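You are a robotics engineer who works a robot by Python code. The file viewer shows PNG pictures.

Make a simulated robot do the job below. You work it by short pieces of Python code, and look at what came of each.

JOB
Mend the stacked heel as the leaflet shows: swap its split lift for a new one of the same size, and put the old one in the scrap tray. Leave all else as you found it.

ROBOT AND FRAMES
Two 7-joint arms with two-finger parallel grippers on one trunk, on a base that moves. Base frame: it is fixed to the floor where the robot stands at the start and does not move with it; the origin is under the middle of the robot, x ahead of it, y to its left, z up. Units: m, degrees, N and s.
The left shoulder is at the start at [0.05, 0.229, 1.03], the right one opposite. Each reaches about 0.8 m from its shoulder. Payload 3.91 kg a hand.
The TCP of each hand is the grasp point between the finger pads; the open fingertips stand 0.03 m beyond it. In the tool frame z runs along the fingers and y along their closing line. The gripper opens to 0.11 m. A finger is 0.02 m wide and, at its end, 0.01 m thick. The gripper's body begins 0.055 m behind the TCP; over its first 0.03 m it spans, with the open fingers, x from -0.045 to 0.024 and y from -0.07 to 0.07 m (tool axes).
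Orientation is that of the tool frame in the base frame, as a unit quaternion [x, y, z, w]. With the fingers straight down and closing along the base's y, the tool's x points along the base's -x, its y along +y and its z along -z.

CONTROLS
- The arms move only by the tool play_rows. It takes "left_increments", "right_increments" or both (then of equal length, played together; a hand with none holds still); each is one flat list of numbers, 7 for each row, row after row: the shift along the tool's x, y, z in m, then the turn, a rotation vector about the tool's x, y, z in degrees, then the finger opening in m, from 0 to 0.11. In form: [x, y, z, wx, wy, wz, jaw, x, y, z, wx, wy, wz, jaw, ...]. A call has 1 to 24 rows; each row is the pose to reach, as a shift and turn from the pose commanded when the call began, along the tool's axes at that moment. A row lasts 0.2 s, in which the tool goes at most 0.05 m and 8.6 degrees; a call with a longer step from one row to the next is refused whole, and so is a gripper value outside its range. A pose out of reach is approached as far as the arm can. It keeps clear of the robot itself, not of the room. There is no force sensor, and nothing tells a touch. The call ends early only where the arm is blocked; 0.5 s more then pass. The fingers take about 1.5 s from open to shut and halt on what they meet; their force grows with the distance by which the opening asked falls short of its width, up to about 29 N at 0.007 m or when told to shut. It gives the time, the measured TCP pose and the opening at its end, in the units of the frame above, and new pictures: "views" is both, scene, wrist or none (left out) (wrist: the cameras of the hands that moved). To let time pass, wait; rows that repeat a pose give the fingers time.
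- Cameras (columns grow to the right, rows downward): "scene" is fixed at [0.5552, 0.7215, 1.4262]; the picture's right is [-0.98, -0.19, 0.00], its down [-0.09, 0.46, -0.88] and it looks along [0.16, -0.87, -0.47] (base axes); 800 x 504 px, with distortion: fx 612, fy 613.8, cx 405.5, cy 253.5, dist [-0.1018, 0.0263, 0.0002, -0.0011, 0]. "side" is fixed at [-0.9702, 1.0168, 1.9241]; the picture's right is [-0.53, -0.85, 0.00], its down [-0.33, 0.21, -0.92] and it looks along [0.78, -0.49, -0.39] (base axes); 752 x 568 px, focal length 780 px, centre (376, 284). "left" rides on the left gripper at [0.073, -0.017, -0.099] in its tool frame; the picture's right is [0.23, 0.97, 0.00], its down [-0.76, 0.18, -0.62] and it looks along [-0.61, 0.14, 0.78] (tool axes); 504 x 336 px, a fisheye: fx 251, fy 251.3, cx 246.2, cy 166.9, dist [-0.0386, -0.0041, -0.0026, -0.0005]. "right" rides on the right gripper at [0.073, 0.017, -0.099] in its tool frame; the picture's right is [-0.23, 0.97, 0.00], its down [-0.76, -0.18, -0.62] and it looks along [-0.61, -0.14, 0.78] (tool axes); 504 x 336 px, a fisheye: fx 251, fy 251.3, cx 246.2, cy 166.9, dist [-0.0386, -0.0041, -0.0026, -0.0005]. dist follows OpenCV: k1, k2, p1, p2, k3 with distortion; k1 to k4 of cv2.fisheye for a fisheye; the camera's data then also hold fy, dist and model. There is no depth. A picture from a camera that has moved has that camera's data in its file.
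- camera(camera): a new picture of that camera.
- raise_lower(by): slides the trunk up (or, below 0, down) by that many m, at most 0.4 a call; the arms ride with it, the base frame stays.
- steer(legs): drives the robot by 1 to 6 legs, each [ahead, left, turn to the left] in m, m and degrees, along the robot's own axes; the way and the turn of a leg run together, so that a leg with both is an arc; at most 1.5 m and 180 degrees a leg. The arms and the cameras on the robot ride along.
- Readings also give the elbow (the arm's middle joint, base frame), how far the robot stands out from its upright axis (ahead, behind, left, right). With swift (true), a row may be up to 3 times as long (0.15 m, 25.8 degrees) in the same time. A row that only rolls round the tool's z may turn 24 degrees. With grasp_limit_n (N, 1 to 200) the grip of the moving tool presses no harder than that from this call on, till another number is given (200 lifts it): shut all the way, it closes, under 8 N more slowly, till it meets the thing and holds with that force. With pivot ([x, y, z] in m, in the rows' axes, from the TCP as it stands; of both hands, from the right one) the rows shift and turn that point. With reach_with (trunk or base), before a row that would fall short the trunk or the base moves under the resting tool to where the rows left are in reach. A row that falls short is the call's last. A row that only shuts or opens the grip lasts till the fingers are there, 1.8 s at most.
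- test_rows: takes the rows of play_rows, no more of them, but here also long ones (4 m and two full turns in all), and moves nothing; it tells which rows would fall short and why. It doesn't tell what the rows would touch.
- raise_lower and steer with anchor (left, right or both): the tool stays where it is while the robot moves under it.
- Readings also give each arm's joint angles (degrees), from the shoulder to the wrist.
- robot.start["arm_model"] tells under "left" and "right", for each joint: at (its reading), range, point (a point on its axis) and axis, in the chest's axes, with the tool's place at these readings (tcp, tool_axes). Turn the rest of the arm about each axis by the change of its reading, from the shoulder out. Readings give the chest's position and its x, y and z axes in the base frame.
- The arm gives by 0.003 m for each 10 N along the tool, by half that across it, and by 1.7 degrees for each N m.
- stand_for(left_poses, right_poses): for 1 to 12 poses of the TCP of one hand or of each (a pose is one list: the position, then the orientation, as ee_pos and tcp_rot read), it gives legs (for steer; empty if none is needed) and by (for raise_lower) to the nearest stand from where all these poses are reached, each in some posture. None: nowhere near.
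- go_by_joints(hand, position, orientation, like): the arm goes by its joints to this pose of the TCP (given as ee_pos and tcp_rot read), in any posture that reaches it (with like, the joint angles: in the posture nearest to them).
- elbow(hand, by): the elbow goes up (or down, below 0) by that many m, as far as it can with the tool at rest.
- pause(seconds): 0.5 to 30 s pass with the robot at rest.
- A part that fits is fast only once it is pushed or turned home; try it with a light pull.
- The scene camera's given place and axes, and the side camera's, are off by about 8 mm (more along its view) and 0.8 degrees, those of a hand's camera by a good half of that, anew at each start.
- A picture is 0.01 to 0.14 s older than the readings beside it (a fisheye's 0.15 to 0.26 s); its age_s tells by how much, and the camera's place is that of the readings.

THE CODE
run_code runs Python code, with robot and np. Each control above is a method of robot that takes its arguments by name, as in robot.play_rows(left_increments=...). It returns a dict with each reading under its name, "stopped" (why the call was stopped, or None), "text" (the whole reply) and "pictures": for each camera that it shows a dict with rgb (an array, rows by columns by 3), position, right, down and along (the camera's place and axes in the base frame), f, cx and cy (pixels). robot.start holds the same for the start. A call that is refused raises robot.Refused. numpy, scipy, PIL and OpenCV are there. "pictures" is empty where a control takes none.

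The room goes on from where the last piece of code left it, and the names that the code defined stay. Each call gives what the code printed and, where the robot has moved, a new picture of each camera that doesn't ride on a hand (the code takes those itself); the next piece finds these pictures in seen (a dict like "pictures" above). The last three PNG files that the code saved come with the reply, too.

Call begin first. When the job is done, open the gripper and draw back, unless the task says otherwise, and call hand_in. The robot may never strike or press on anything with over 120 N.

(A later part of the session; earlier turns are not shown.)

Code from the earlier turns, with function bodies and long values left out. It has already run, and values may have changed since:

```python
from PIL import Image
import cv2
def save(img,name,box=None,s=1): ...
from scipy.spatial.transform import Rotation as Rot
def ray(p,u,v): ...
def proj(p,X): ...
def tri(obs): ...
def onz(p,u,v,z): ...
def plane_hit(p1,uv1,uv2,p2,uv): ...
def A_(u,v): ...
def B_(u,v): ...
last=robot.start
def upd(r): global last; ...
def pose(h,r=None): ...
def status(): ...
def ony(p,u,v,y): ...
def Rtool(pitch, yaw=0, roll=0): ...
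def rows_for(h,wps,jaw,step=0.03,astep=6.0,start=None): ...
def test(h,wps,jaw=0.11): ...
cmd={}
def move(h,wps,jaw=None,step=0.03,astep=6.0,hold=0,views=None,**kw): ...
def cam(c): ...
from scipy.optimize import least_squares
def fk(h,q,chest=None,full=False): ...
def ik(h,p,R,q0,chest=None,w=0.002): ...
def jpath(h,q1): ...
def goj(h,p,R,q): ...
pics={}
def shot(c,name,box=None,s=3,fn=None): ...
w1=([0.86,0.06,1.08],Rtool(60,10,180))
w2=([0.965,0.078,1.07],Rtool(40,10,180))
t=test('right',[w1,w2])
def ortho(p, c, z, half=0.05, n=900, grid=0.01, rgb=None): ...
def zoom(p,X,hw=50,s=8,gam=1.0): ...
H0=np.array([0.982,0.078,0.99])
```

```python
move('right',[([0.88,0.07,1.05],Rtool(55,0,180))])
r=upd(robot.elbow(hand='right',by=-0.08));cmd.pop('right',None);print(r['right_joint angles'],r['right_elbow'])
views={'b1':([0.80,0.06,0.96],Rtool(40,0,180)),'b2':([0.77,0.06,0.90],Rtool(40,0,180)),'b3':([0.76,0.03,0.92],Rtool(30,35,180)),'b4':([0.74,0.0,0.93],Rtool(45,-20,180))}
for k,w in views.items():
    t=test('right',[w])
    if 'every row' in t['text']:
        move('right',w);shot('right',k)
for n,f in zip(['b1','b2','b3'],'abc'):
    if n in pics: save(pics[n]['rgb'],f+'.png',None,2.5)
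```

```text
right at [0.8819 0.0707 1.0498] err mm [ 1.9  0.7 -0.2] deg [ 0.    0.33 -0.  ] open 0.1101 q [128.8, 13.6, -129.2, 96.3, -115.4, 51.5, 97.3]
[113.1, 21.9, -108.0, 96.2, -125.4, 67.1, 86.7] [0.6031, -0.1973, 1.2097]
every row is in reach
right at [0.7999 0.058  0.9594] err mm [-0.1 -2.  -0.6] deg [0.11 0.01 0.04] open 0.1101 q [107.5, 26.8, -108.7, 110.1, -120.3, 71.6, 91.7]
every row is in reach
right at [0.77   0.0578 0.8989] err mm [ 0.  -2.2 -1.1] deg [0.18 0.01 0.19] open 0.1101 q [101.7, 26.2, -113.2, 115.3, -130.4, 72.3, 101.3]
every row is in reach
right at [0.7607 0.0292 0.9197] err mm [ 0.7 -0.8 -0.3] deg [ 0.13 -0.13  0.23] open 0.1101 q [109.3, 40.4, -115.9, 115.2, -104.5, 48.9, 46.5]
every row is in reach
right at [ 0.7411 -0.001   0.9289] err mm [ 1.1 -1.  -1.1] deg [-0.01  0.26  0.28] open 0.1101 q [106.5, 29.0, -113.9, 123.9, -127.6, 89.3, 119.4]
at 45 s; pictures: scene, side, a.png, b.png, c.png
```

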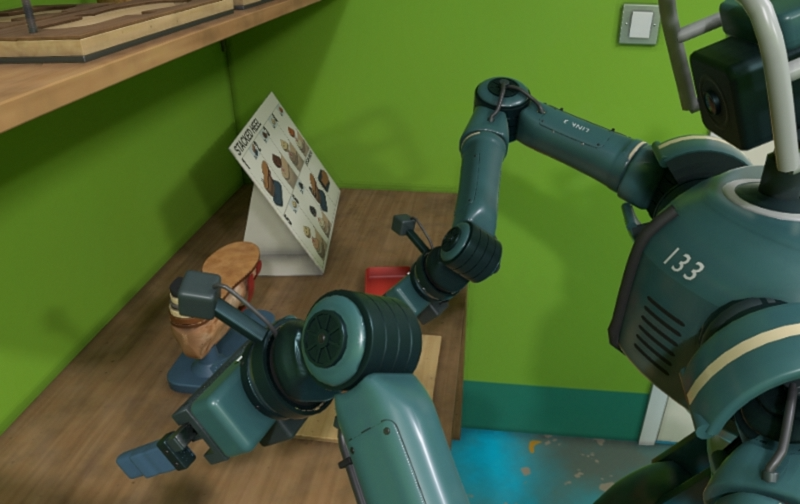

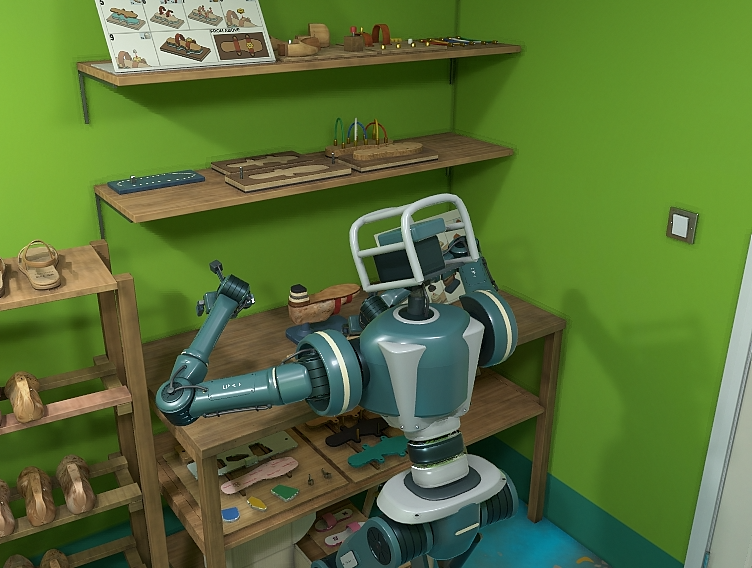

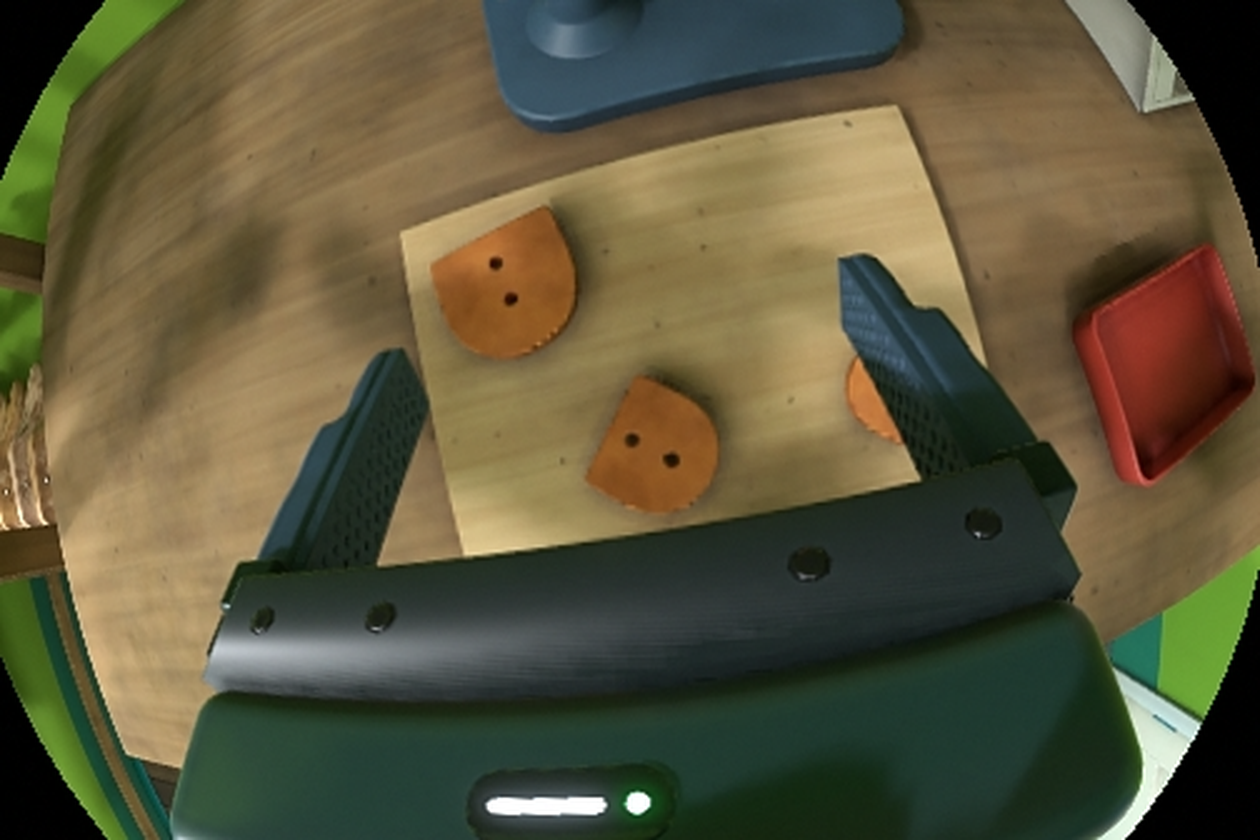

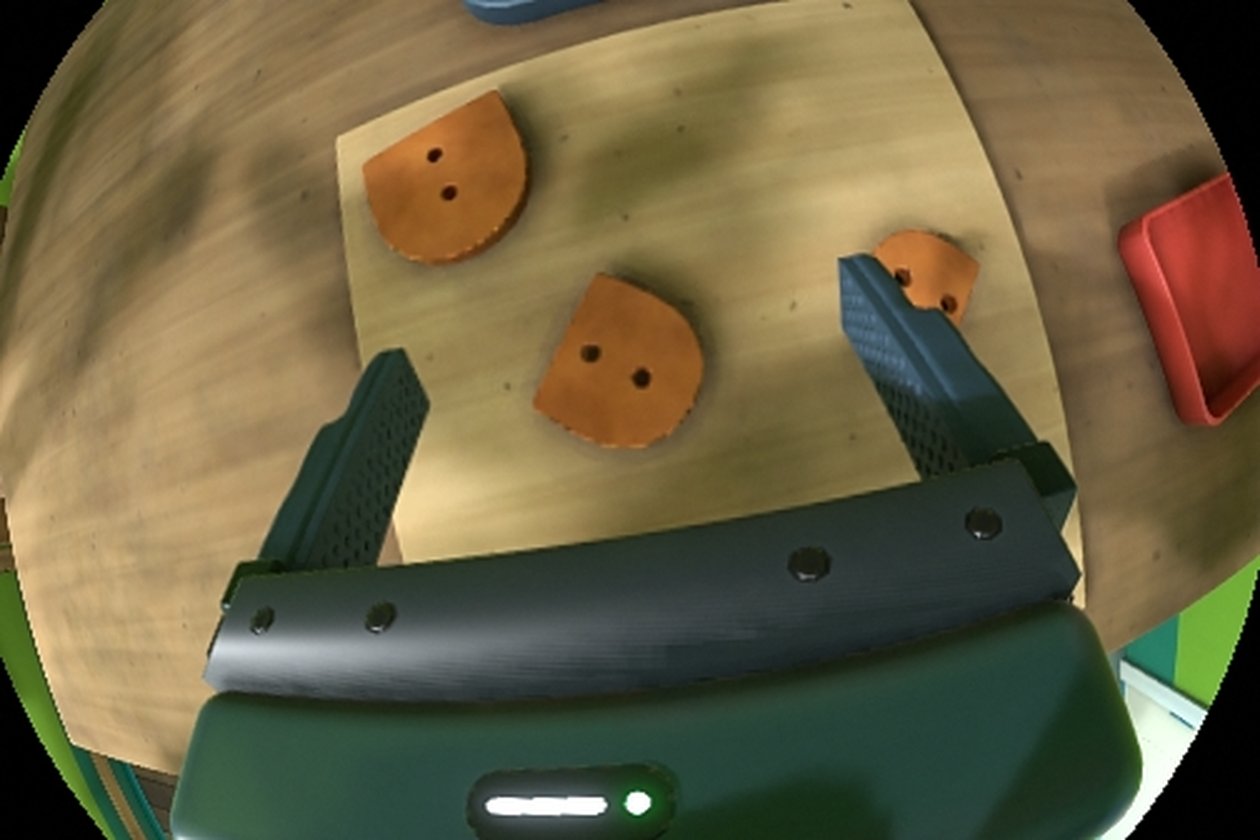

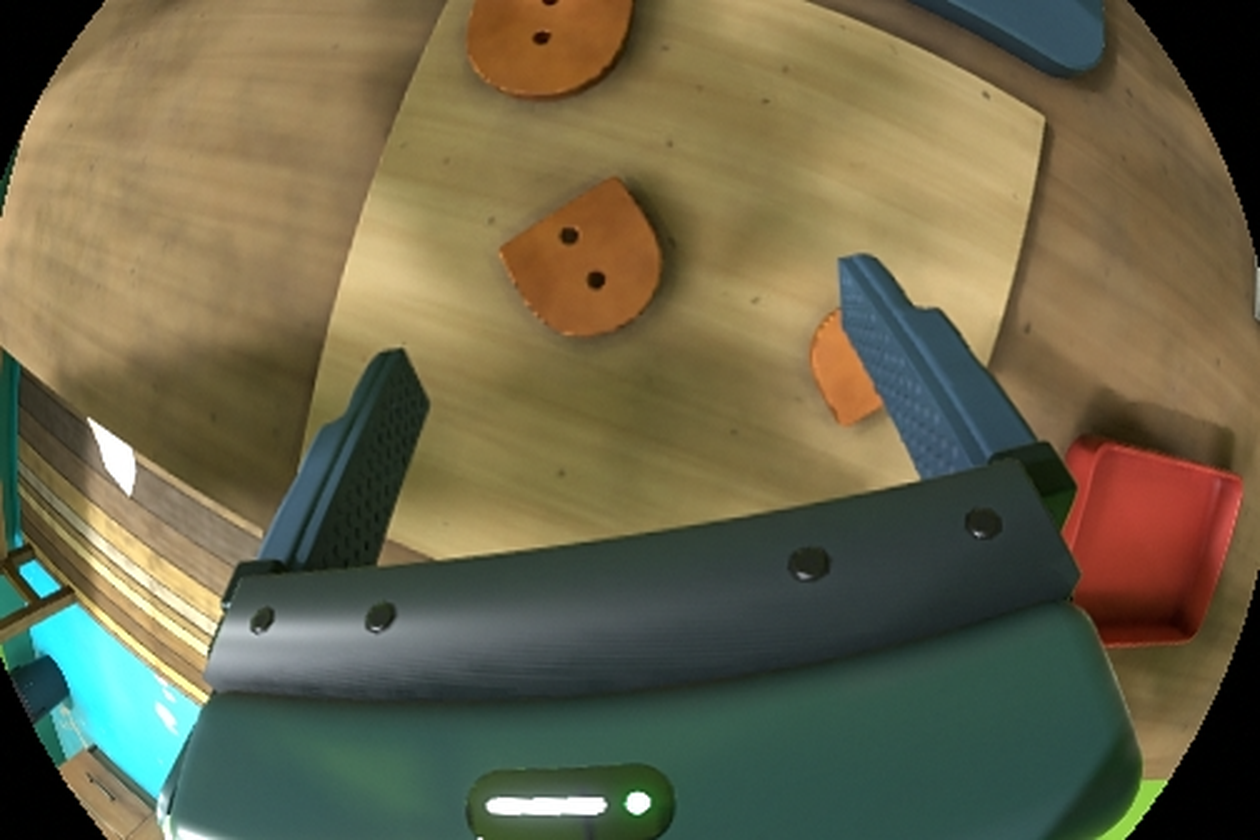

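```python
views={'b5':([0.77,-0.04,0.91],Rtool(35,0,180)),'b6':([0.76,0.0,0.93],Rtool(30,70,180)),'b7':([0.78,0.03,0.93],Rtool(25,110,180)),
       'b8':([0.76,0.05,0.93],Rtool(10,40,180)),'b9':([0.80,0.09,0.92],Rtool(20,10,180)),'b10':([0.70,0.05,0.92],Rtool(55,15,180)),
       'b11':([0.76,0.04,1.0],Rtool(35,15,180))}
for k,w in views.items():
    t=test('right',[w])
    if 'every row' in t['text']:
        move('right',w,hold=1);shot('right',k)
ks=[k for k in pics if k[0]=='b']
ims=[ortho(pics[k],(0.78,0.04),0.842,0.14,400,0) for k in ks]
while len(ims)%4: ims.append(ims[0]*0)
save(np.vstack([np.hstack(ims[i:i+4]) for i in range(0,len(ims),4)]),'a.png');print(ks)
```

```text
every row is in reach
right at [ 0.7713 -0.0417  0.9111] err mm [ 1.3 -1.7  1.1] deg [ 0.29 -0.17  0.21] open 0.1101 q [108.1, 44.6, -117.7, 120.3, -123.5, 63.9, 86.8]
every row is in reach
right at [ 0.761  -0.0012  0.9301] err mm [ 1.  -1.2  0.1] deg [-0.34 -0.14  0.31] open 0.1101 q [107.4, 48.0, -113.0, 106.4, -71.9, 48.9, -19.5]
every row is in reach
right at [0.7803 0.0298 0.9299] err mm [ 0.3 -0.2 -0.1] deg [ 0.23 -0.04 -0.08] open 0.1101 q [99.0, 33.8, -103.0, 83.9, -58.6, 71.6, -66.3]
every row is in reach
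right at [0.7611 0.0489 0.9306] err mm [ 1.1 -1.1  0.6] deg [-0.01  0.11 -0.11] open 0.1101 q [116.5, 25.0, -121.2, 99.2, -72.4, 59.6, 25.7]
every row is in reach
right at [0.7998 0.0904 0.9195] err mm [-0.2  0.4 -0.5] deg [-0.15 -0.02  0.11] open 0.1101 q [118.1, 13.1, -126.9, 94.3, -82.1, 51.7, 66.3]
every row is in reach
right at [0.7009 0.0488 0.9202] err mm [ 0.9 -1.2  0.2] deg [-0.25  0.03  0.17] open 0.1101 q [112.0, 29.3, -128.8, 138.0, -157.0, 71.7, 116.8]
every row is in reach
right at [0.7627 0.0401 1.0008] err mm [2.7 0.1 0.8] deg [-0.31  0.1   0.09] open 0.1101 q [130.0, 30.6, -124.5, 117.3, -100.0, 51.4, 75.0]
['b1', 'b2', 'b3', 'b4', 'b5', 'b6', 'b7', 'b8', 'b9', 'b10', 'b11']
at 59 s; pictures: scene, side, a.png
```

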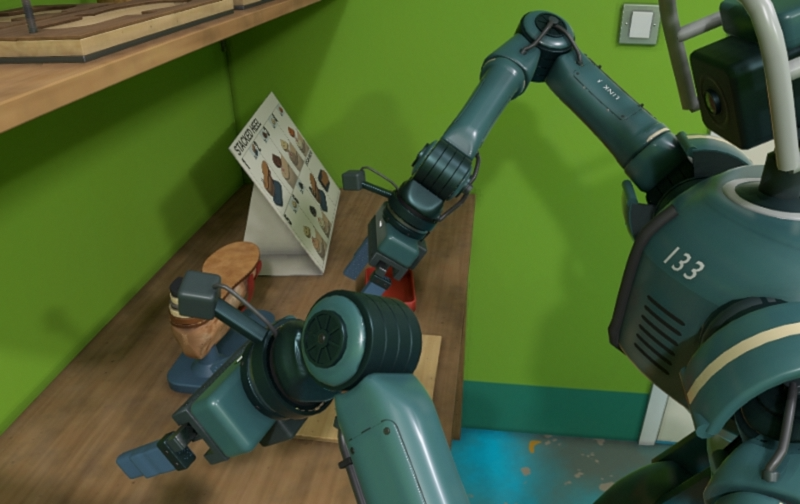

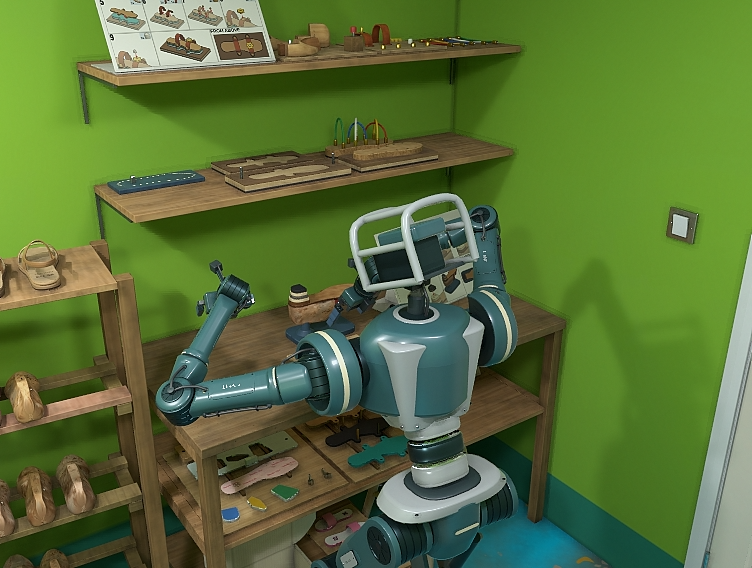

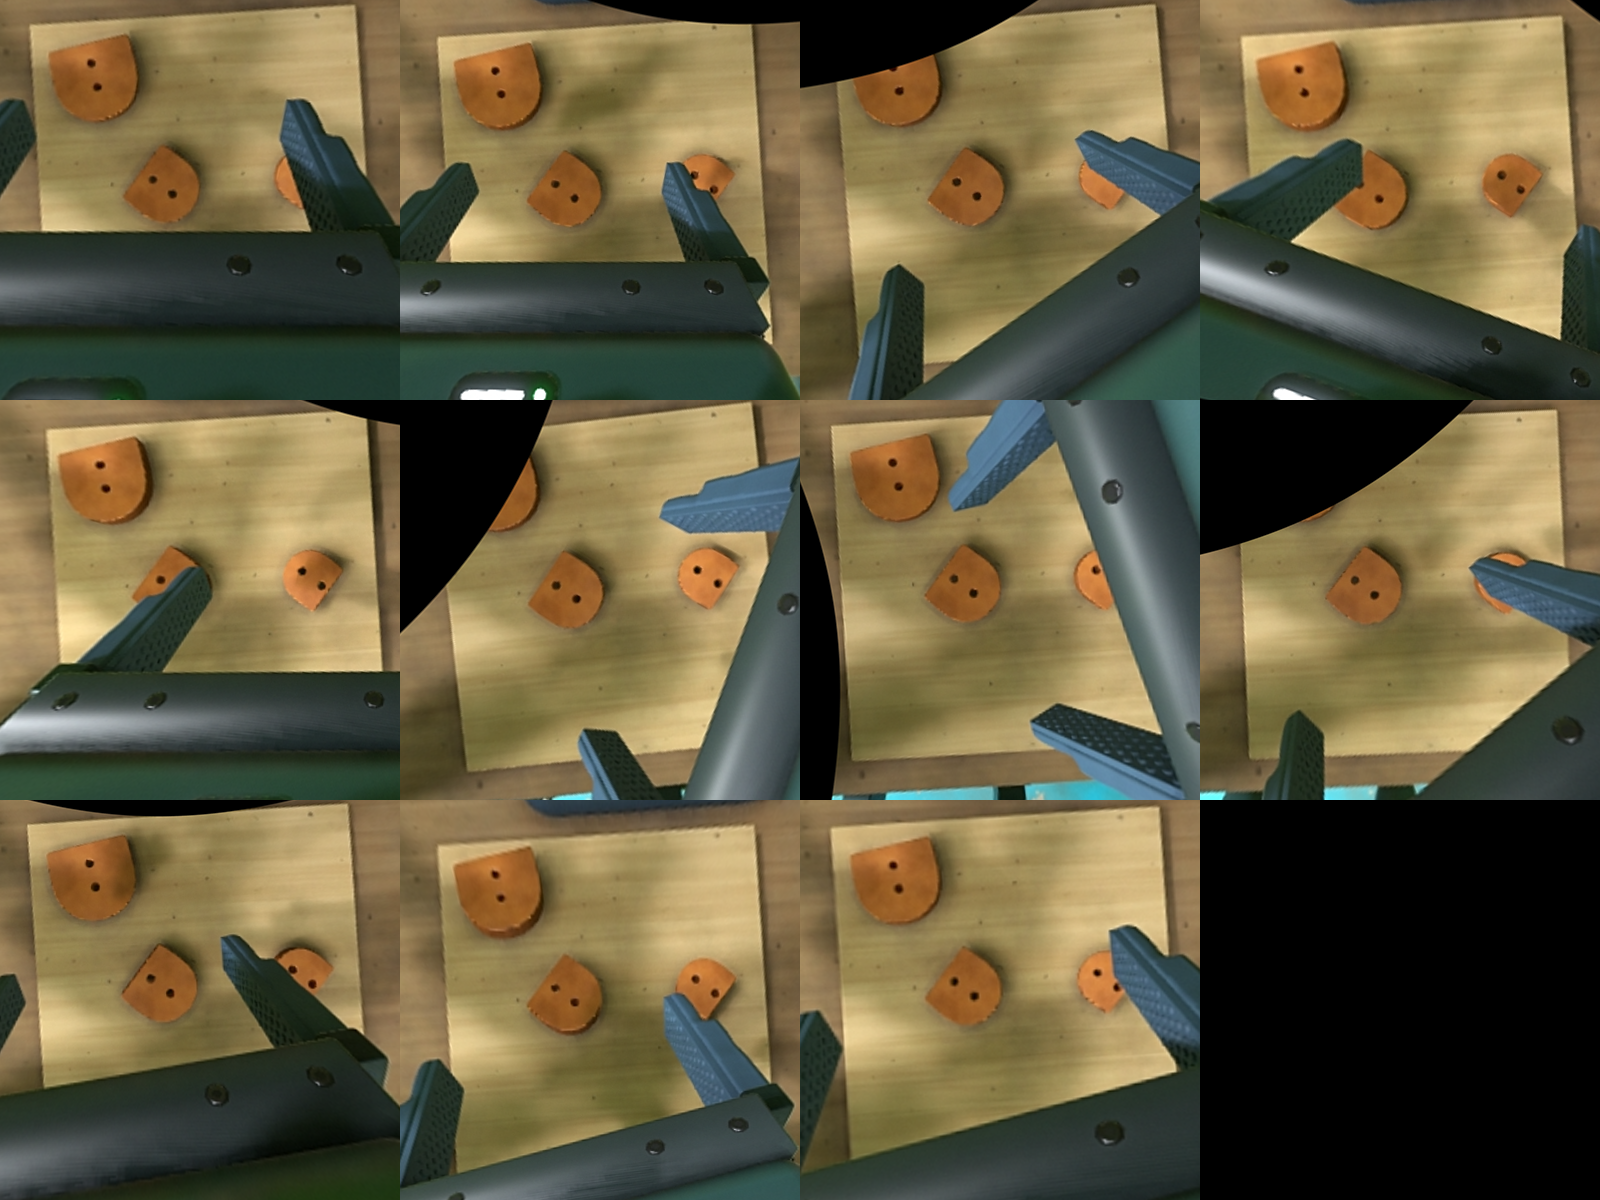

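```python
ho={'b1':{'B1':(91,63),'B2':(97,87),'M1':(152,180),'M2':(172,194)},
'b2':{'B1':(95,70),'B2':(101,94),'M1':(160,185),'M2':(179,198)},
'b3':{'B2':(99,91),'M1':(156,182),'M2':(176,196)},
'b4':{'B1':(99,69),'B2':(105,92),'M2':(179,199),'S1':(301,175),'S2':(320,189)},
'b5':{'B1':(100,65),'B2':(106,89),'M1':(160,180),'S1':(301,171),'S2':(321,186)},
'b6':{'M1':(156,185),'M2':(176,199),'S1':(297,170),'S2':(317,183)},
'b7':{'B1':(92,62),'B2':(98,86),'M1':(153,179),'M2':(173,193),'S1':(296,170)},
'b8':{'M1':(155,180),'M2':(175,195)},
'b9':{'B1':(89,63),'B2':(95,87),'M1':(151,178),'M2':(170,193),'S1':(293,170),'S2':(313,184)},
'b10':{'B1':(94,74),'B2':(101,98),'M1':(155,188),'M2':(174,202),'S1':(296,179),'S2':(314,193)},
'b11':{'B1':(93,65),'B2':(99,88),'M1':(154,182),'M2':(174,196),'S1':(297,173)}}
def blob(p,c,z,half=0.0055,ch=0,sign=1,n=45):
    c=np.array(c[:2],float)
    for it in range(3):
        im=ortho(p,c,z,half,n,0)[...,ch].astype(float)*sign
        g=np.linspace(half,-half,n);X,Y=np.meshgrid(g,g,indexing='ij');rr=np.hypot(X,Y)
        bg=np.median(im[(rr>half*0.8)&(rr<half)]);lo=im[rr<half*0.8].min()
        w=np.clip((bg-im)/(bg-lo+1e-6),0,1);w=np.clip((w-0.25)/0.35,0,1)*(rr<half*0.85)
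        c=c+np.array([(w*X).sum(),(w*Y).sum()])/max(w.sum(),1e-6)
    return np.r_[c,z],bg-lo,2*np.sqrt(w.sum()*(2*half/(n-1))**2/np.pi)
obs=[]
for k,d in ho.items():
    for f,(c_,r_) in d.items():
        X,con,dia=blob(pics[k],(0.92-r_*0.0007018,0.18-c_*0.0007018),0.842)
        obs.append((k,f,proj(pics[k],X)[0]))
# nominal mount from the pictures
def mount(p):
    tp,tR=p['tool'];Rc=np.array([p['right'],p['down'],p['along']]).T
    return tR.inv().apply(p['position']-tp),Rot.from_matrix(tR.inv().as_matrix()@Rc)
ms=[mount(pics[k]) for k in pics]
print(np.array([m[0] for m in ms]).std(0),np.array([m[1].as_rotvec(degrees=True) for m in ms]).std(0))
M0={'right':(np.mean([m[0] for m in ms],0),Rot.concatenate([m[1] for m in ms]).mean())};print(M0['right'][0])
def recam(p,h,cal,dp=np.zeros(6)):
    tp,tR=p['tool'];tp=tp+dp[:3];tR=Rot.from_rotvec(dp[3:])*tR
    pos=tp+tR.apply(M0[h][0]+cal[:3]);Rc=(tR*Rot.from_rotvec(cal[3:6])*M0[h][1]).as_matrix()
    q=dict(p);q.update(position=pos,right=Rc[:,0],down=Rc[:,1],along=Rc[:,2]);return q
def BA(obs,h,cal0=None,sp=0.0007,sa=0.15,extra=None):
    ks=sorted({o[0] for o in obs});fs=sorted({o[1] for o in obs})
    X0=np.array([tri([(pics[k],*uv) for k,f2,uv in obs if f2==f])[0] for f in fs])
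    def res(x):
        cal=x[:6];dps=x[6:6+6*len(ks)].reshape(-1,6);X=x[6+6*len(ks):].reshape(-1,3);out=[]
        for i,k in enumerate(ks):
            oo=[o for o in obs if o[0]==k]
            c=recam(pics[k],h,cal,dps[i])
            out.append(((proj(c,X[[fs.index(o[1]) for o in oo]])-np.array([o[2] for o in oo]))/0.35).ravel())
        out+= [(dps[:,:3]/sp).ravel(),(dps[:,3:]/np.radians(sa)).ravel(),cal[:3]/0.005,cal[3:]/np.radians(0.5)]
        if extra: out.append(extra(cal,dict(zip(fs,X))))
        return np.concatenate(out)
    s=least_squares(res,np.r_[np.zeros(6+6*len(ks)),X0.ravel()],x_scale=0.001,loss='soft_l1',f_scale=2)
    cov=np.linalg.inv(s.jac.T@s.jac);sd_=np.sqrt(np.diag(cov))
    print('cal mm',s.x[:3]*1000,'deg',np.degrees(s.x[3:6]),'sd',sd_[:3]*1000,np.degrees(sd_[3:6]))
    print('px rms',np.sqrt(np.mean(s.fun[:2*len(obs)]**2))*0.35)
    dps=s.x[6:6+6*len(ks)].reshape(-1,6);print('pose corr rms mm',dps[:,:3].std(0)*1000,np.degrees(dps[:,3:].std(0)))
    X=dict(zip(fs,s.x[6+6*len(ks):].reshape(-1,3)))
    return s.x[:6],dict(zip(ks,dps)),X
calR,dps,XF=BA(obs,'right')
for f in XF: print(f,XF[f])
```

```text
[0.0011 0.001  0.0008] [0.0675 0.1073 0.076 ]
[ 0.0736  0.0167 -0.0983]
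cal mm [ 3.893   0.1814 -3.68  ] deg [ 0.1674 -0.2064 -0.1482] sd [1.4057 0.8798 1.7933] [0.2216 0.315  0.2686]
px rms 0.24165548048995739
pose corr rms mm [0.7153 0.4791 0.5439] [0.0476 0.0645 0.6646]
B1 [0.8788 0.1191 0.8345]
B2 [0.8612 0.1146 0.8349]
M1 [0.7935 0.0732 0.8361]
M2 [0.7829 0.0587 0.8361]
S1 [ 0.8004 -0.0311  0.8361]
S2 [ 0.7901 -0.0456  0.8365]
at 59 s; pictures: none, as the robot has not moved
```

```python
for k in dps: print(k,np.round(dps[k][:3]*1000,1),np.round(np.degrees(dps[k][3:]),2),np.round((mount(pics[k])[0]-M0['right'][0])*1000,1),pics[k]['age_s'])
print(last['right_ee_pos'],last['right_tcp_rot'],cmd['right'][0])
for i in range(3):
    r=robot.camera(camera='right');print(r.get('time_s'),r.get('right_ee_pos'),r.get('right_tcp_rot'),r['pictures']['right']['position'],r['pictures']['right']['along'])
print(r['text'])
for i in range(3):
    r=upd(robot.pause(seconds=0.5));print(r['time_s'],r['right_ee_pos'],r['right_tcp_rot'],r['right_joint angles'],r['chest position'],r['robot x, y, heading'],fk('right',r['right_joint angles'])[0])
```

```text
b1 [0.6 0.5 0. ] [ 0.05 -0.05  0.05] [ 1.  -1.8  0.3] 0.2
b10 [-1.4  0.1 -0.5] [0.02 0.09 0.07] [-2.1 -1.4  0.5] 0.196
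b11 [-0.  -0.5 -0.2] [-0.08  0.01  0.1 ] [-0.1  0.5  1.4] 0.178
b2 [ 1.5 -0.   1.3] [ 0.05 -0.15 -0.01] [ 1.  -0.5 -0.8] 0.182
b3 [0.7 0.2 0.2] [ 0.01 -0.04 -0.28] [ 1.4  0.8 -1.5] 0.2
b4 [-0.2  0.2  0.4] [ 0.03 -0.01  0.05] [-0.1  0.2 -1.5] 0.196
b5 [-0.4  0.5 -1. ] [-0.1   0.09  0.08] [ 0.4 -1.3  0.5] 0.178
b6 [ 0.  -0.2  0. ] [-0.   -0.   -2.25] [ 0.4  0.2 -0.3] 0.207
b7 [-0.1  0.2 -0. ] [-0.    0.02  0.14] [ 1.4  1.2 -0.5] 0.188
b8 [-0.6  0.   0. ] [0.   0.04 0.02] [ 0.2  0.2 -0.3] 0.184
b9 [ 0.  -1.3 -0. ] [-0.05  0.01  0.1 ] [ 0.7 -0.1  0.4] 0.182
[0.7627, 0.0401, 1.0008] [0.946, 0.126, 0.297, -0.037] [0.76 0.04 1.  ]
None None None [0.7718 0.0254 1.1224] [-0.087   0.1185 -0.9891]
None None None [0.7718 0.0254 1.1224] [-0.087   0.1185 -0.9891]
None None None [0.7718 0.0254 1.1224] [-0.087   0.1185 -0.9891]
taken
59.4 [0.7626, 0.0399, 1.0008] [0.946, 0.126, 0.297, -0.038] [130.0, 30.6, -124.5, 117.4, -100.2, 51.5, 75.2] [0.2791, 0.1256, 1.1005] [0.2774, 0.1263, 0.2] [0.7619 0.0372 1.001 ]
59.9 [0.7626, 0.0399, 1.0006] [0.946, 0.126, 0.297, -0.038] [130.0, 30.6, -124.5, 117.4, -100.2, 51.5, 75.2] [0.2791, 0.1256, 1.1005] [0.2774, 0.1263, 0.2] [0.7619 0.0372 1.001 ]
60.4 [0.7626, 0.0399, 1.0006] [0.946, 0.126, 0.297, -0.038] [130.0, 30.6, -124.5, 117.4, -100.2, 51.5, 75.2] [0.2791, 0.1256, 1.1005] [0.2774, 0.1263, 0.2] [0.7619 0.0372 1.001 ]
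at 60 s; pictures: scene, side
```

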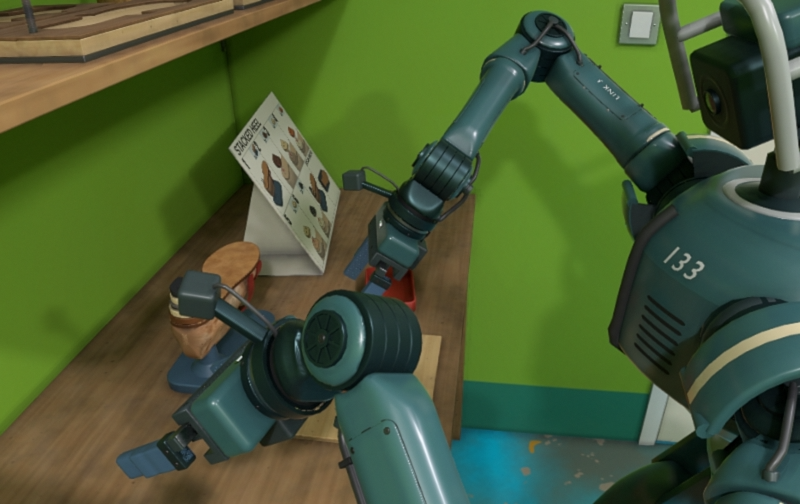

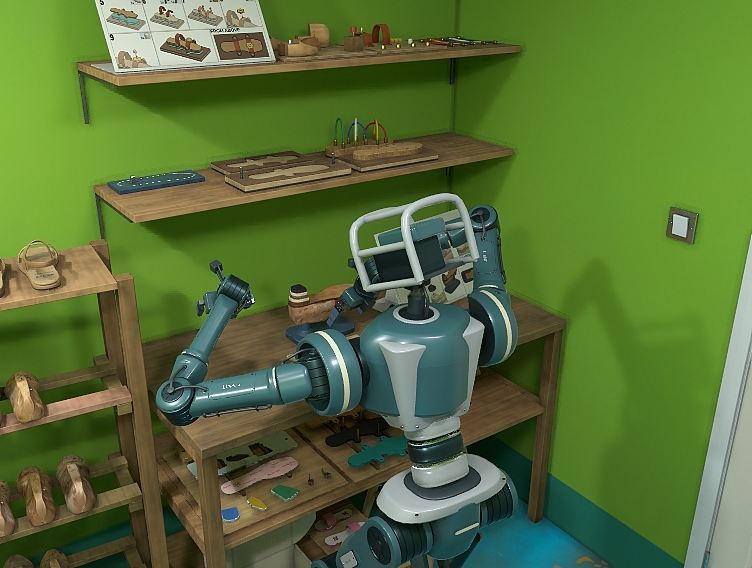

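```python
M0['right']=(np.array([0.0733,0.0169,-0.0986]),M0['right'][1])
def toolfrom(p,h):
    Rc=Rot.from_matrix(np.array([p['right'],p['down'],p['along']]).T);tR=Rc*M0[h][1].inv()
    return np.array(p['position'])-tR.apply(M0[h][0]),tR
allv={'b1':([0.80,0.06,0.96],Rtool(40,0,180)),'b2':([0.77,0.06,0.90],Rtool(40,0,180)),'b3':([0.76,0.03,0.92],Rtool(30,35,180)),'b4':([0.74,0.0,0.93],Rtool(45,-20,180))};allv.update(views)
for k in pics:
    pics[k]['tool_read']=pics[k].get('tool_read',pics[k]['tool']);pics[k]['tool']=toolfrom(pics[k],'right')
    if k in allv: print(k,np.round((pics[k]['tool'][0]-allv[k][0])*1000,2),np.round((pics[k]['tool'][1]*allv[k][1].inv()).as_rotvec(degrees=True),2))
obs=[o for o in obs if o[0]!='b6']
calR,dps,XF=BA(obs,'right',sp=0.0002,sa=0.05)
for f in XF: print(f,XF[f])
for k in dps: print(k,np.round(dps[k][:3]*1000,1),np.round(np.degrees(dps[k][3:]),2))
ks=list(dps)
ims=[ortho(recam(pics[k],'right',calR,dps[k]),(0.78,0.04),0.828,0.15,1200,0).astype(float) for k in ks]
save(np.median(ims,0).astype(np.uint8),'a.png')
```

```text
b1 [ 1.36 -0.   -0.22] [ 0.09 -0.03  0.1 ]
b2 [ 0.97 -1.83  0.08] [ 0.02 -0.13  0.14]
b3 [ 1.64 -0.64  1.63] [ 0.21 -0.13  0.29]
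b4 [ 0.79 -0.93  0.  ] [-0.08  0.08  0.22]
b5 [ 2.26 -0.21  0.86] [ 0.28 -0.15  0.26]
b6 [ 1.21 -0.72  0.46] [-0.38 -0.15  0.19]
b7 [0.82 1.19 0.89] [ 0.11 -0.07 -0.03]
b8 [ 1.35 -0.62  0.72] [ 0.04  0.18 -0.16]
b9 [ 0.73  0.74 -0.73] [-0.2   0.04  0.12]
b10 [ 0.23  0.18 -1.7 ] [-0.28 -0.04  0.17]
b11 [ 3.5   0.19 -0.45] [-0.28  0.23  0.27]
cal mm [ 4.1958 -0.7902 -4.1512] deg [ 0.2284 -0.0998 -0.5953] sd [0.7369 0.5798 0.9243] [0.1321 0.2039 0.133 ]
px rms 0.33299539198610917
pose corr rms mm [0.3017 0.293  0.1291] [0.0302 0.0236 0.0163]
B1 [0.8793 0.121  0.834 ]
B2 [0.8618 0.1165 0.8343]
M1 [0.7939 0.0743 0.8356]
M2 [0.7833 0.0597 0.8353]
S1 [ 0.8013 -0.0303  0.8363]
S2 [ 0.7911 -0.0449  0.8362]
b1 [-0.1 -0.  -0. ] [-0.    0.01  0.01]
b10 [-0.2 -0.2  0. ] [-0.01  0.01 -0.  ]
b11 [0.  0.  0.1] [ 0.01 -0.02  0.  ]
b2 [0.8 0.4 0.3] [ 0.03 -0.05  0.01]
b3 [ 0.3  0.  -0. ] [-0.   -0.02 -0.03]
b4 [0.1 0.6 0. ] [ 0.04 -0.01  0.03]
b5 [-0.2 -0.4 -0.3] [-0.07  0.03 -0.01]
b7 [-0.1  0.  -0.1] [-0.    0.02  0.01]
b8 [-0.1  0.1  0. ] [0.01 0.01 0.  ]
b9 [-0.2 -0.4  0. ] [-0.03  0.02 -0.  ]
at 60 s; pictures: a.png
```

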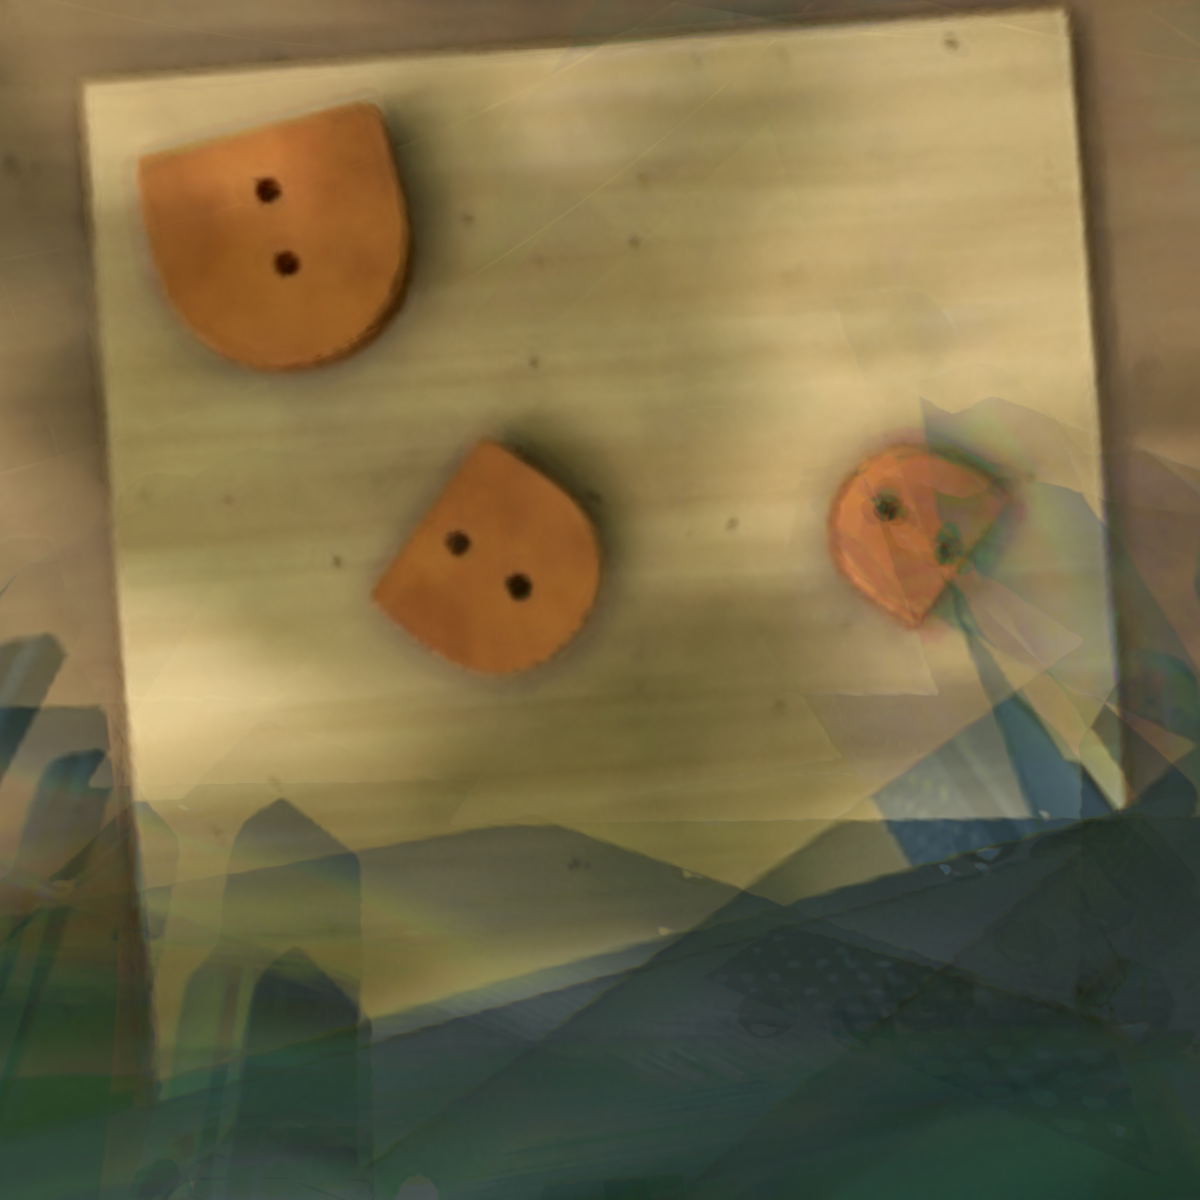

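```python
specks={'s1':(951,42),'s2':(634,242),'s3':(533,362),'s4':(337,561),'s5':(731,523),'s6':(468,218),'s7':(575,863),'s8':(779,706),'s9':(228,499)}
obs2=list(obs)
# mask of the gripper itself in the picture
st=np.stack([pics[k]['rgb'].astype(float) for k in pics])
redness=np.percentile(st[...,0]-st[...,2],90,axis=0)
gm=cv2.dilate((redness<25).astype(np.uint8),np.ones((9,9)))
for k in ks:
    c=recam(pics[k],'right',calR,dps[k])
    for f,(c_,r_) in specks.items():
        X=np.array([0.93-r_*0.3/1199,0.19-c_*0.3/1199,0.828]);u,v=proj(c,X)[0]
        if not(6<u<497 and 6<v<329) or gm[int(v),int(u)]: continue
        patch=ortho(c,X,0.828,0.006,20,0).astype(float)
        if (patch[...,0]-patch[...,1]).max()>45 or patch[...,0].min()<50: continue
        Xb,con,dia=blob(c,X,0.828,half=0.0045,ch=1)
        if con>12 and dia<0.005 and np.linalg.norm(Xb-X)<0.003: obs2.append((k,f,proj(c,Xb)[0]))
from collections import Counter
cnt=Counter(o[1] for o in obs2);print(cnt);obs2=[o for o in obs2 if cnt[o[1]]>=3]
def flat(cal,X):
    zs=np.array([X[f][2] for f in X if f[0]=='s']);zh=np.array([X[f][2] for f in X if f[0]!='s'])
    return np.r_[(zs-zs.mean())/0.0001,(zh-zh.mean())/0.0003]
for k in pics:
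    a=toolfrom(pics[k],'right');b=pics[k]['tool_read'];pics[k]['tool']=((a[0]+b[0])/2,Rot.concatenate([a[1],b[1]]).mean())
calR,dps,XF=BA(obs2,'right',sp=0.0006,sa=0.08,extra=flat)
for f in XF: print(f,XF[f])
E=[]
for k in dps:
    t=pics[k]['tool'][0]+dps[k][:3];E.append(np.r_[toolfrom(pics[k],'right')[0]-t,pics[k]['tool_read'][0]-t,allv[k][0]-t]*1000)
print(np.round(E,1));print(np.std(E,0),np.mean(E,0))
def fingers(c,opening):
    tp,tR=c['tool'];L=[]
    for s in(-1,1):
        y=s*opening/2
        L.append(tp+tR.apply([[0.01,y,0.0],[0.01,y,0.03],[-0.01,y,0.03],[-0.01,y,0.0]]))
        L.append(tp+tR.apply([[0.01,y,0.03],[0.01,y+s*0.01,0.03],[0.01,y+s*0.01,0.0]]))
    return L
def draw(c,lines,box,s=6,gam=0.8,col=(255,0,255)):
    im=np.array(Image.fromarray(c['rgb']).crop(box).resize(((box[2]-box[0])*s,(box[3]-box[1])*s),Image.BICUBIC))
    im=(255*(im/255.)**gam).astype(np.uint8)
    for L in lines:
        uv=(proj(c,L)-box[:2]+0.5)*s-0.5
        cv2.polylines(im,[np.round(uv*16).astype(np.int32)],False,col,1,cv2.LINE_AA,4)
    return im
c=recam(pics['b9'],'right',calR)
save(draw(c,fingers(c,0.1101),(120,80,400,200),6),'a.png')
```

```text
Counter({'s3': 10, 'B2': 9, 'M1': 9, 'M2': 9, 's2': 9, 's5': 9, 's9': 9, 'B1': 8, 's4': 8, 's8': 8, 's1': 7, 'S1': 6, 's7': 5, 'S2': 4, 's6': 2})
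cal mm [ 3.4161 -0.2892 -4.501 ] deg [ 0.0929  0.1535 -0.1815] sd [0.985  0.6457 1.3181] [0.1645 0.1546 0.1968]
px rms 0.19829231840615205
pose corr rms mm [0.5879 0.5543 0.7464] [0.0221 0.0164 0.4198]
B1 [0.8792 0.1191 0.8364]
B2 [0.8618 0.1148 0.8364]
M1 [0.7942 0.0737 0.8365]
M2 [0.7835 0.0592 0.8365]
S1 [ 0.8008 -0.0308  0.8365]
S2 [ 0.7905 -0.0454  0.8366]
s1 [ 0.9192 -0.0495  0.828 ]
s2 [0.8694 0.0303 0.828 ]
s3 [0.8396 0.0557 0.828 ]
s4 [0.79   0.1053 0.828 ]
s5 [0.7989 0.0066 0.828 ]
s7 [0.7142 0.0458 0.828 ]
s8 [ 0.7534 -0.0051  0.828 ]
s9 [0.8058 0.1325 0.828 ]
[[ 0.5  0.9  0.2 -0.9 -1.1 -0.2 -0.8  0.9  0.4]
 [ 0.5  0.6 -1.2  1.2 -0.8  0.7  0.3  0.4  0.5]
 [ 0.5  0.4 -0.6 -0.3  0.3  0.6 -3.   0.2 -0.2]
 [-1.   0.1 -1.5 -2.  -0.3 -2.6 -2.   1.9 -1.5]
 [ 0.3 -1.   1.8 -0.6 -1.1 -0.1 -1.3 -0.3  0.2]
 [-0.1 -0.7  0.   0.2 -0.8 -1.1 -0.9  0.2  0. ]
 [ 1.1  0.9  0.3  0.2 -0.6  0.6 -1.1  1.1 -0.5]
 [ 0.   0.9  0.6 -0.5 -0.5 -0.4 -0.8 -0.3 -0.3]
 [ 0.1  0.5  0.4 -0.1 -0.   0.2 -1.2  1.1 -0.4]
 [ 0.5  1.2  0.1 -0.4  0.9  0.4 -0.2  0.5  0.9]]
[0.5239 0.6875 0.8958 0.7799 0.6068 0.9643 0.8597 0.6665 0.6286] [ 0.2603  0.3778  0.0201 -0.3238 -0.3976 -0.1882 -1.1038  0.5724 -0.0882]
at 60 s; pictures: a.png
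```

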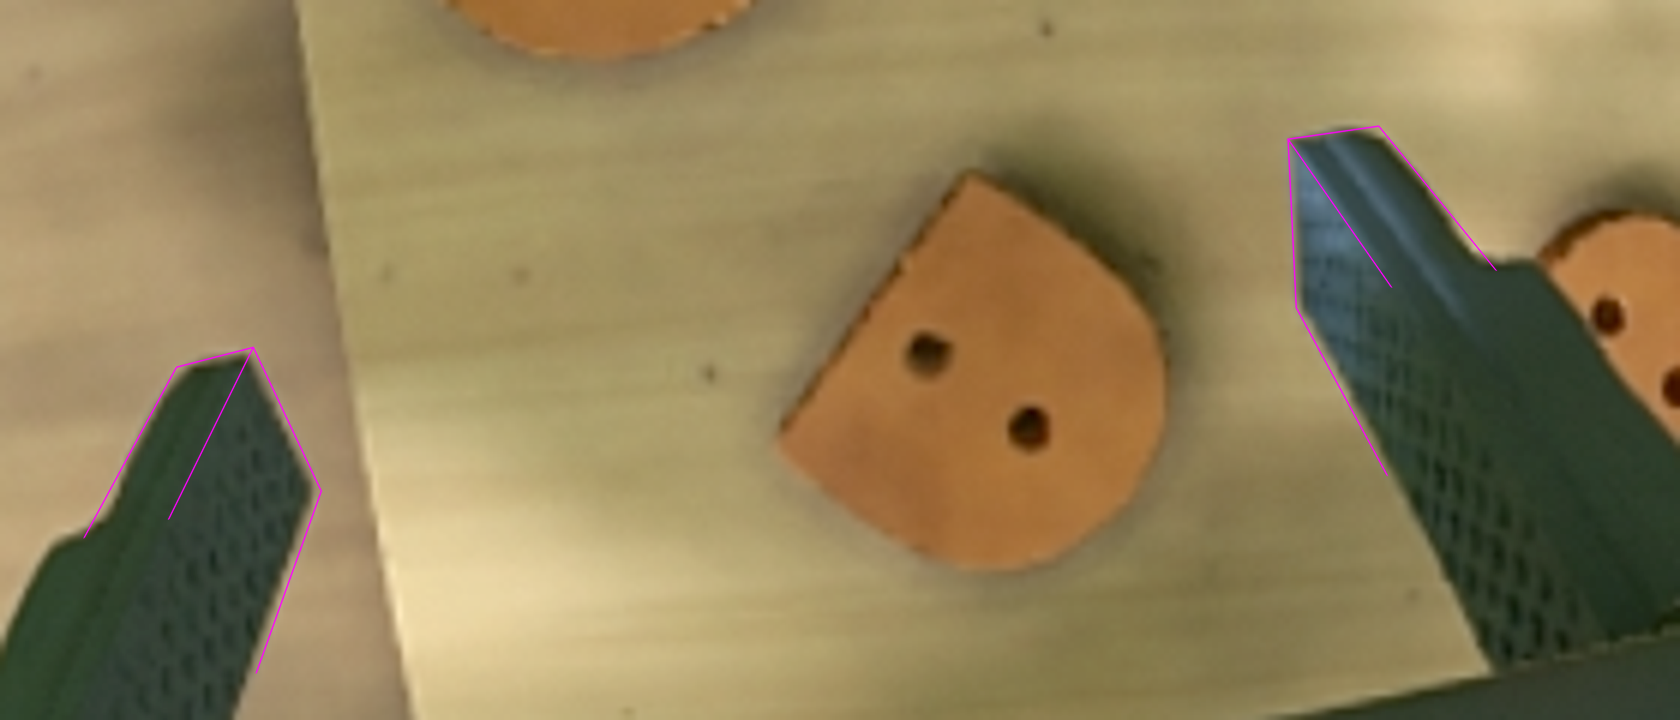

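```python
ft_uv=(np.array([[246,353],[313,488],[1288,141],[1298,303]])+0.5)/6-0.5+[120,80]
ft_X=np.array([[0.01,-0.055,0.03],[-0.01,-0.055,0.03],[0.01,0.055,0.03],[-0.01,0.055,0.03]])
idp=dict(pics['b9']);idp['tool']=(np.zeros(3),Rot.identity())
def ex2(cal,X):
    return np.r_[flat(cal,X),((proj(recam(idp,'right',cal),ft_X)-ft_uv)/0.4).ravel()]
obs3=[o for o in obs2 if o[0]!='b3']
calR,dps,XF=BA(obs3,'right',sp=0.0006,sa=0.08,extra=ex2)
print(proj(recam(idp,'right',calR),ft_X)-ft_uv)
for f in XF: print(f,XF[f])
ZB=XF['s3'][2];ZL=XF['M1'][2]
def orthoR(p,c,z,ang,half=0.04,n=800):
    # up = direction ang (deg), left = ang+90
    g=np.linspace(half,-half,n);A,B=np.meshgrid(g,g,indexing='ij');a=np.radians(ang)
    X=c[0]+A*np.cos(a)-B*np.sin(a);Y=c[1]+A*np.sin(a)+B*np.cos(a)
    uv=proj(p,np.c_[X.ravel(),Y.ravel(),np.full(n*n,z)]).reshape(n,n,2).astype(np.float32)
    return cv2.remap(p['rgb'],uv[...,0],uv[...,1],cv2.INTER_CUBIC)
ims=[]
for a,b,k in(('B1','B2','b9'),('M1','M2','b2'),('S2','S1','b5')):
    d=XF[b]-XF[a];ang=np.degrees(np.arctan2(d[1],d[0]));cc=(XF[a]+XF[b])/2;print(a,cc,ang,np.linalg.norm(d))
    im=orthoR(recam(pics[k],'right',calR,dps[k]),cc,ZL,ang,0.04,560)
    for i in range(0,560,70): cv2.line(im,(i,0),(i,559),(0,255,255),1);cv2.line(im,(0,i),(559,i),(0,255,255),1)
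    ims.append(im)
save(np.hstack(ims),'a.png')
for k in ['h1','h2','h3','h4','h5']: pics[k]['c']=recam(pics[k],'right',calR)
def Z_(k,o,u,v): return (pics[k]['c'],o[0]+(u+0.5)/8-0.5,o[1]+(v+0.5)/8-0.5)
print('far corner',tri([Z_('h4',(185,47),603,212),Z_('h5',(189,44),628,227),Z_('h3',(196,95),570,-12),(pics['h2']['c'],833/3-.33,282/3-.33)]))
print('near corner',tri([Z_('h4',(185,47),672,412),Z_('h5',(189,44),650,435),(pics['h2']['c'],843/3-.33,425/3-.33)]))
print('crack',tri([Z_('h4',(185,47),540,708),Z_('h5',(189,44),515,707)]))
save(np.hstack([ortho(pics[k]['c'],(0.99,0.078),0.99,0.045,560) for k in ('h2','h3','h4')]),'b.png')
```

```text
cal mm [ 2.8071 -0.2173 -3.3035] deg [ 0.0466  0.1143 -0.1933] sd [0.427  0.3936 0.4144] [0.1353 0.1377 0.1373]
px rms 0.1940685016847602
pose corr rms mm [0.6379 0.5143 0.7276] [0.0239 0.0161 0.246 ]
[[ 0.015  -0.8916]
 [ 0.3289  0.7328]
 [ 0.0382 -0.6004]
 [-0.2699  0.7155]]
B1 [0.879  0.1187 0.8355]
B2 [0.8617 0.1143 0.8355]
M1 [0.7943 0.0734 0.8356]
M2 [0.7836 0.059  0.8355]
S1 [ 0.8008 -0.0308  0.8356]
S2 [ 0.7905 -0.0454  0.8357]
s1 [ 0.9189 -0.0496  0.8271]
s2 [0.8692 0.03   0.8271]
s3 [0.8395 0.0554 0.8271]
s4 [0.7902 0.1049 0.8271]
s5 [0.7988 0.0065 0.8271]
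s7 [0.7144 0.0458 0.8271]
s8 [ 0.7535 -0.0051  0.8271]
s9 [0.8059 0.132  0.8271]
B1 [0.8704 0.1165 0.8355] -165.91587206522763 0.017868526468158705
M1 [0.789  0.0662 0.8356] -126.51728880931817 0.017882891169291773
S2 [ 0.7956 -0.0381  0.8356] 54.5806894297038 0.017855371003474035
far corner (array([1.0248, 0.0634, 0.9944]), [0.0009633879248408364, 0.0015431821042574806, 0.0013194443610029904, 0.00117963785323545])
near corner (array([0.9847, 0.0615, 0.9934]), [0.00021430686704027653, 0.0010146257088431874, 0.001140548055324134])
crack (array([0.9724, 0.0789, 0.9723]), [0.00014938544978449335, 0.00014938544978418828])
at 60 s; pictures: a.png, b.png
```

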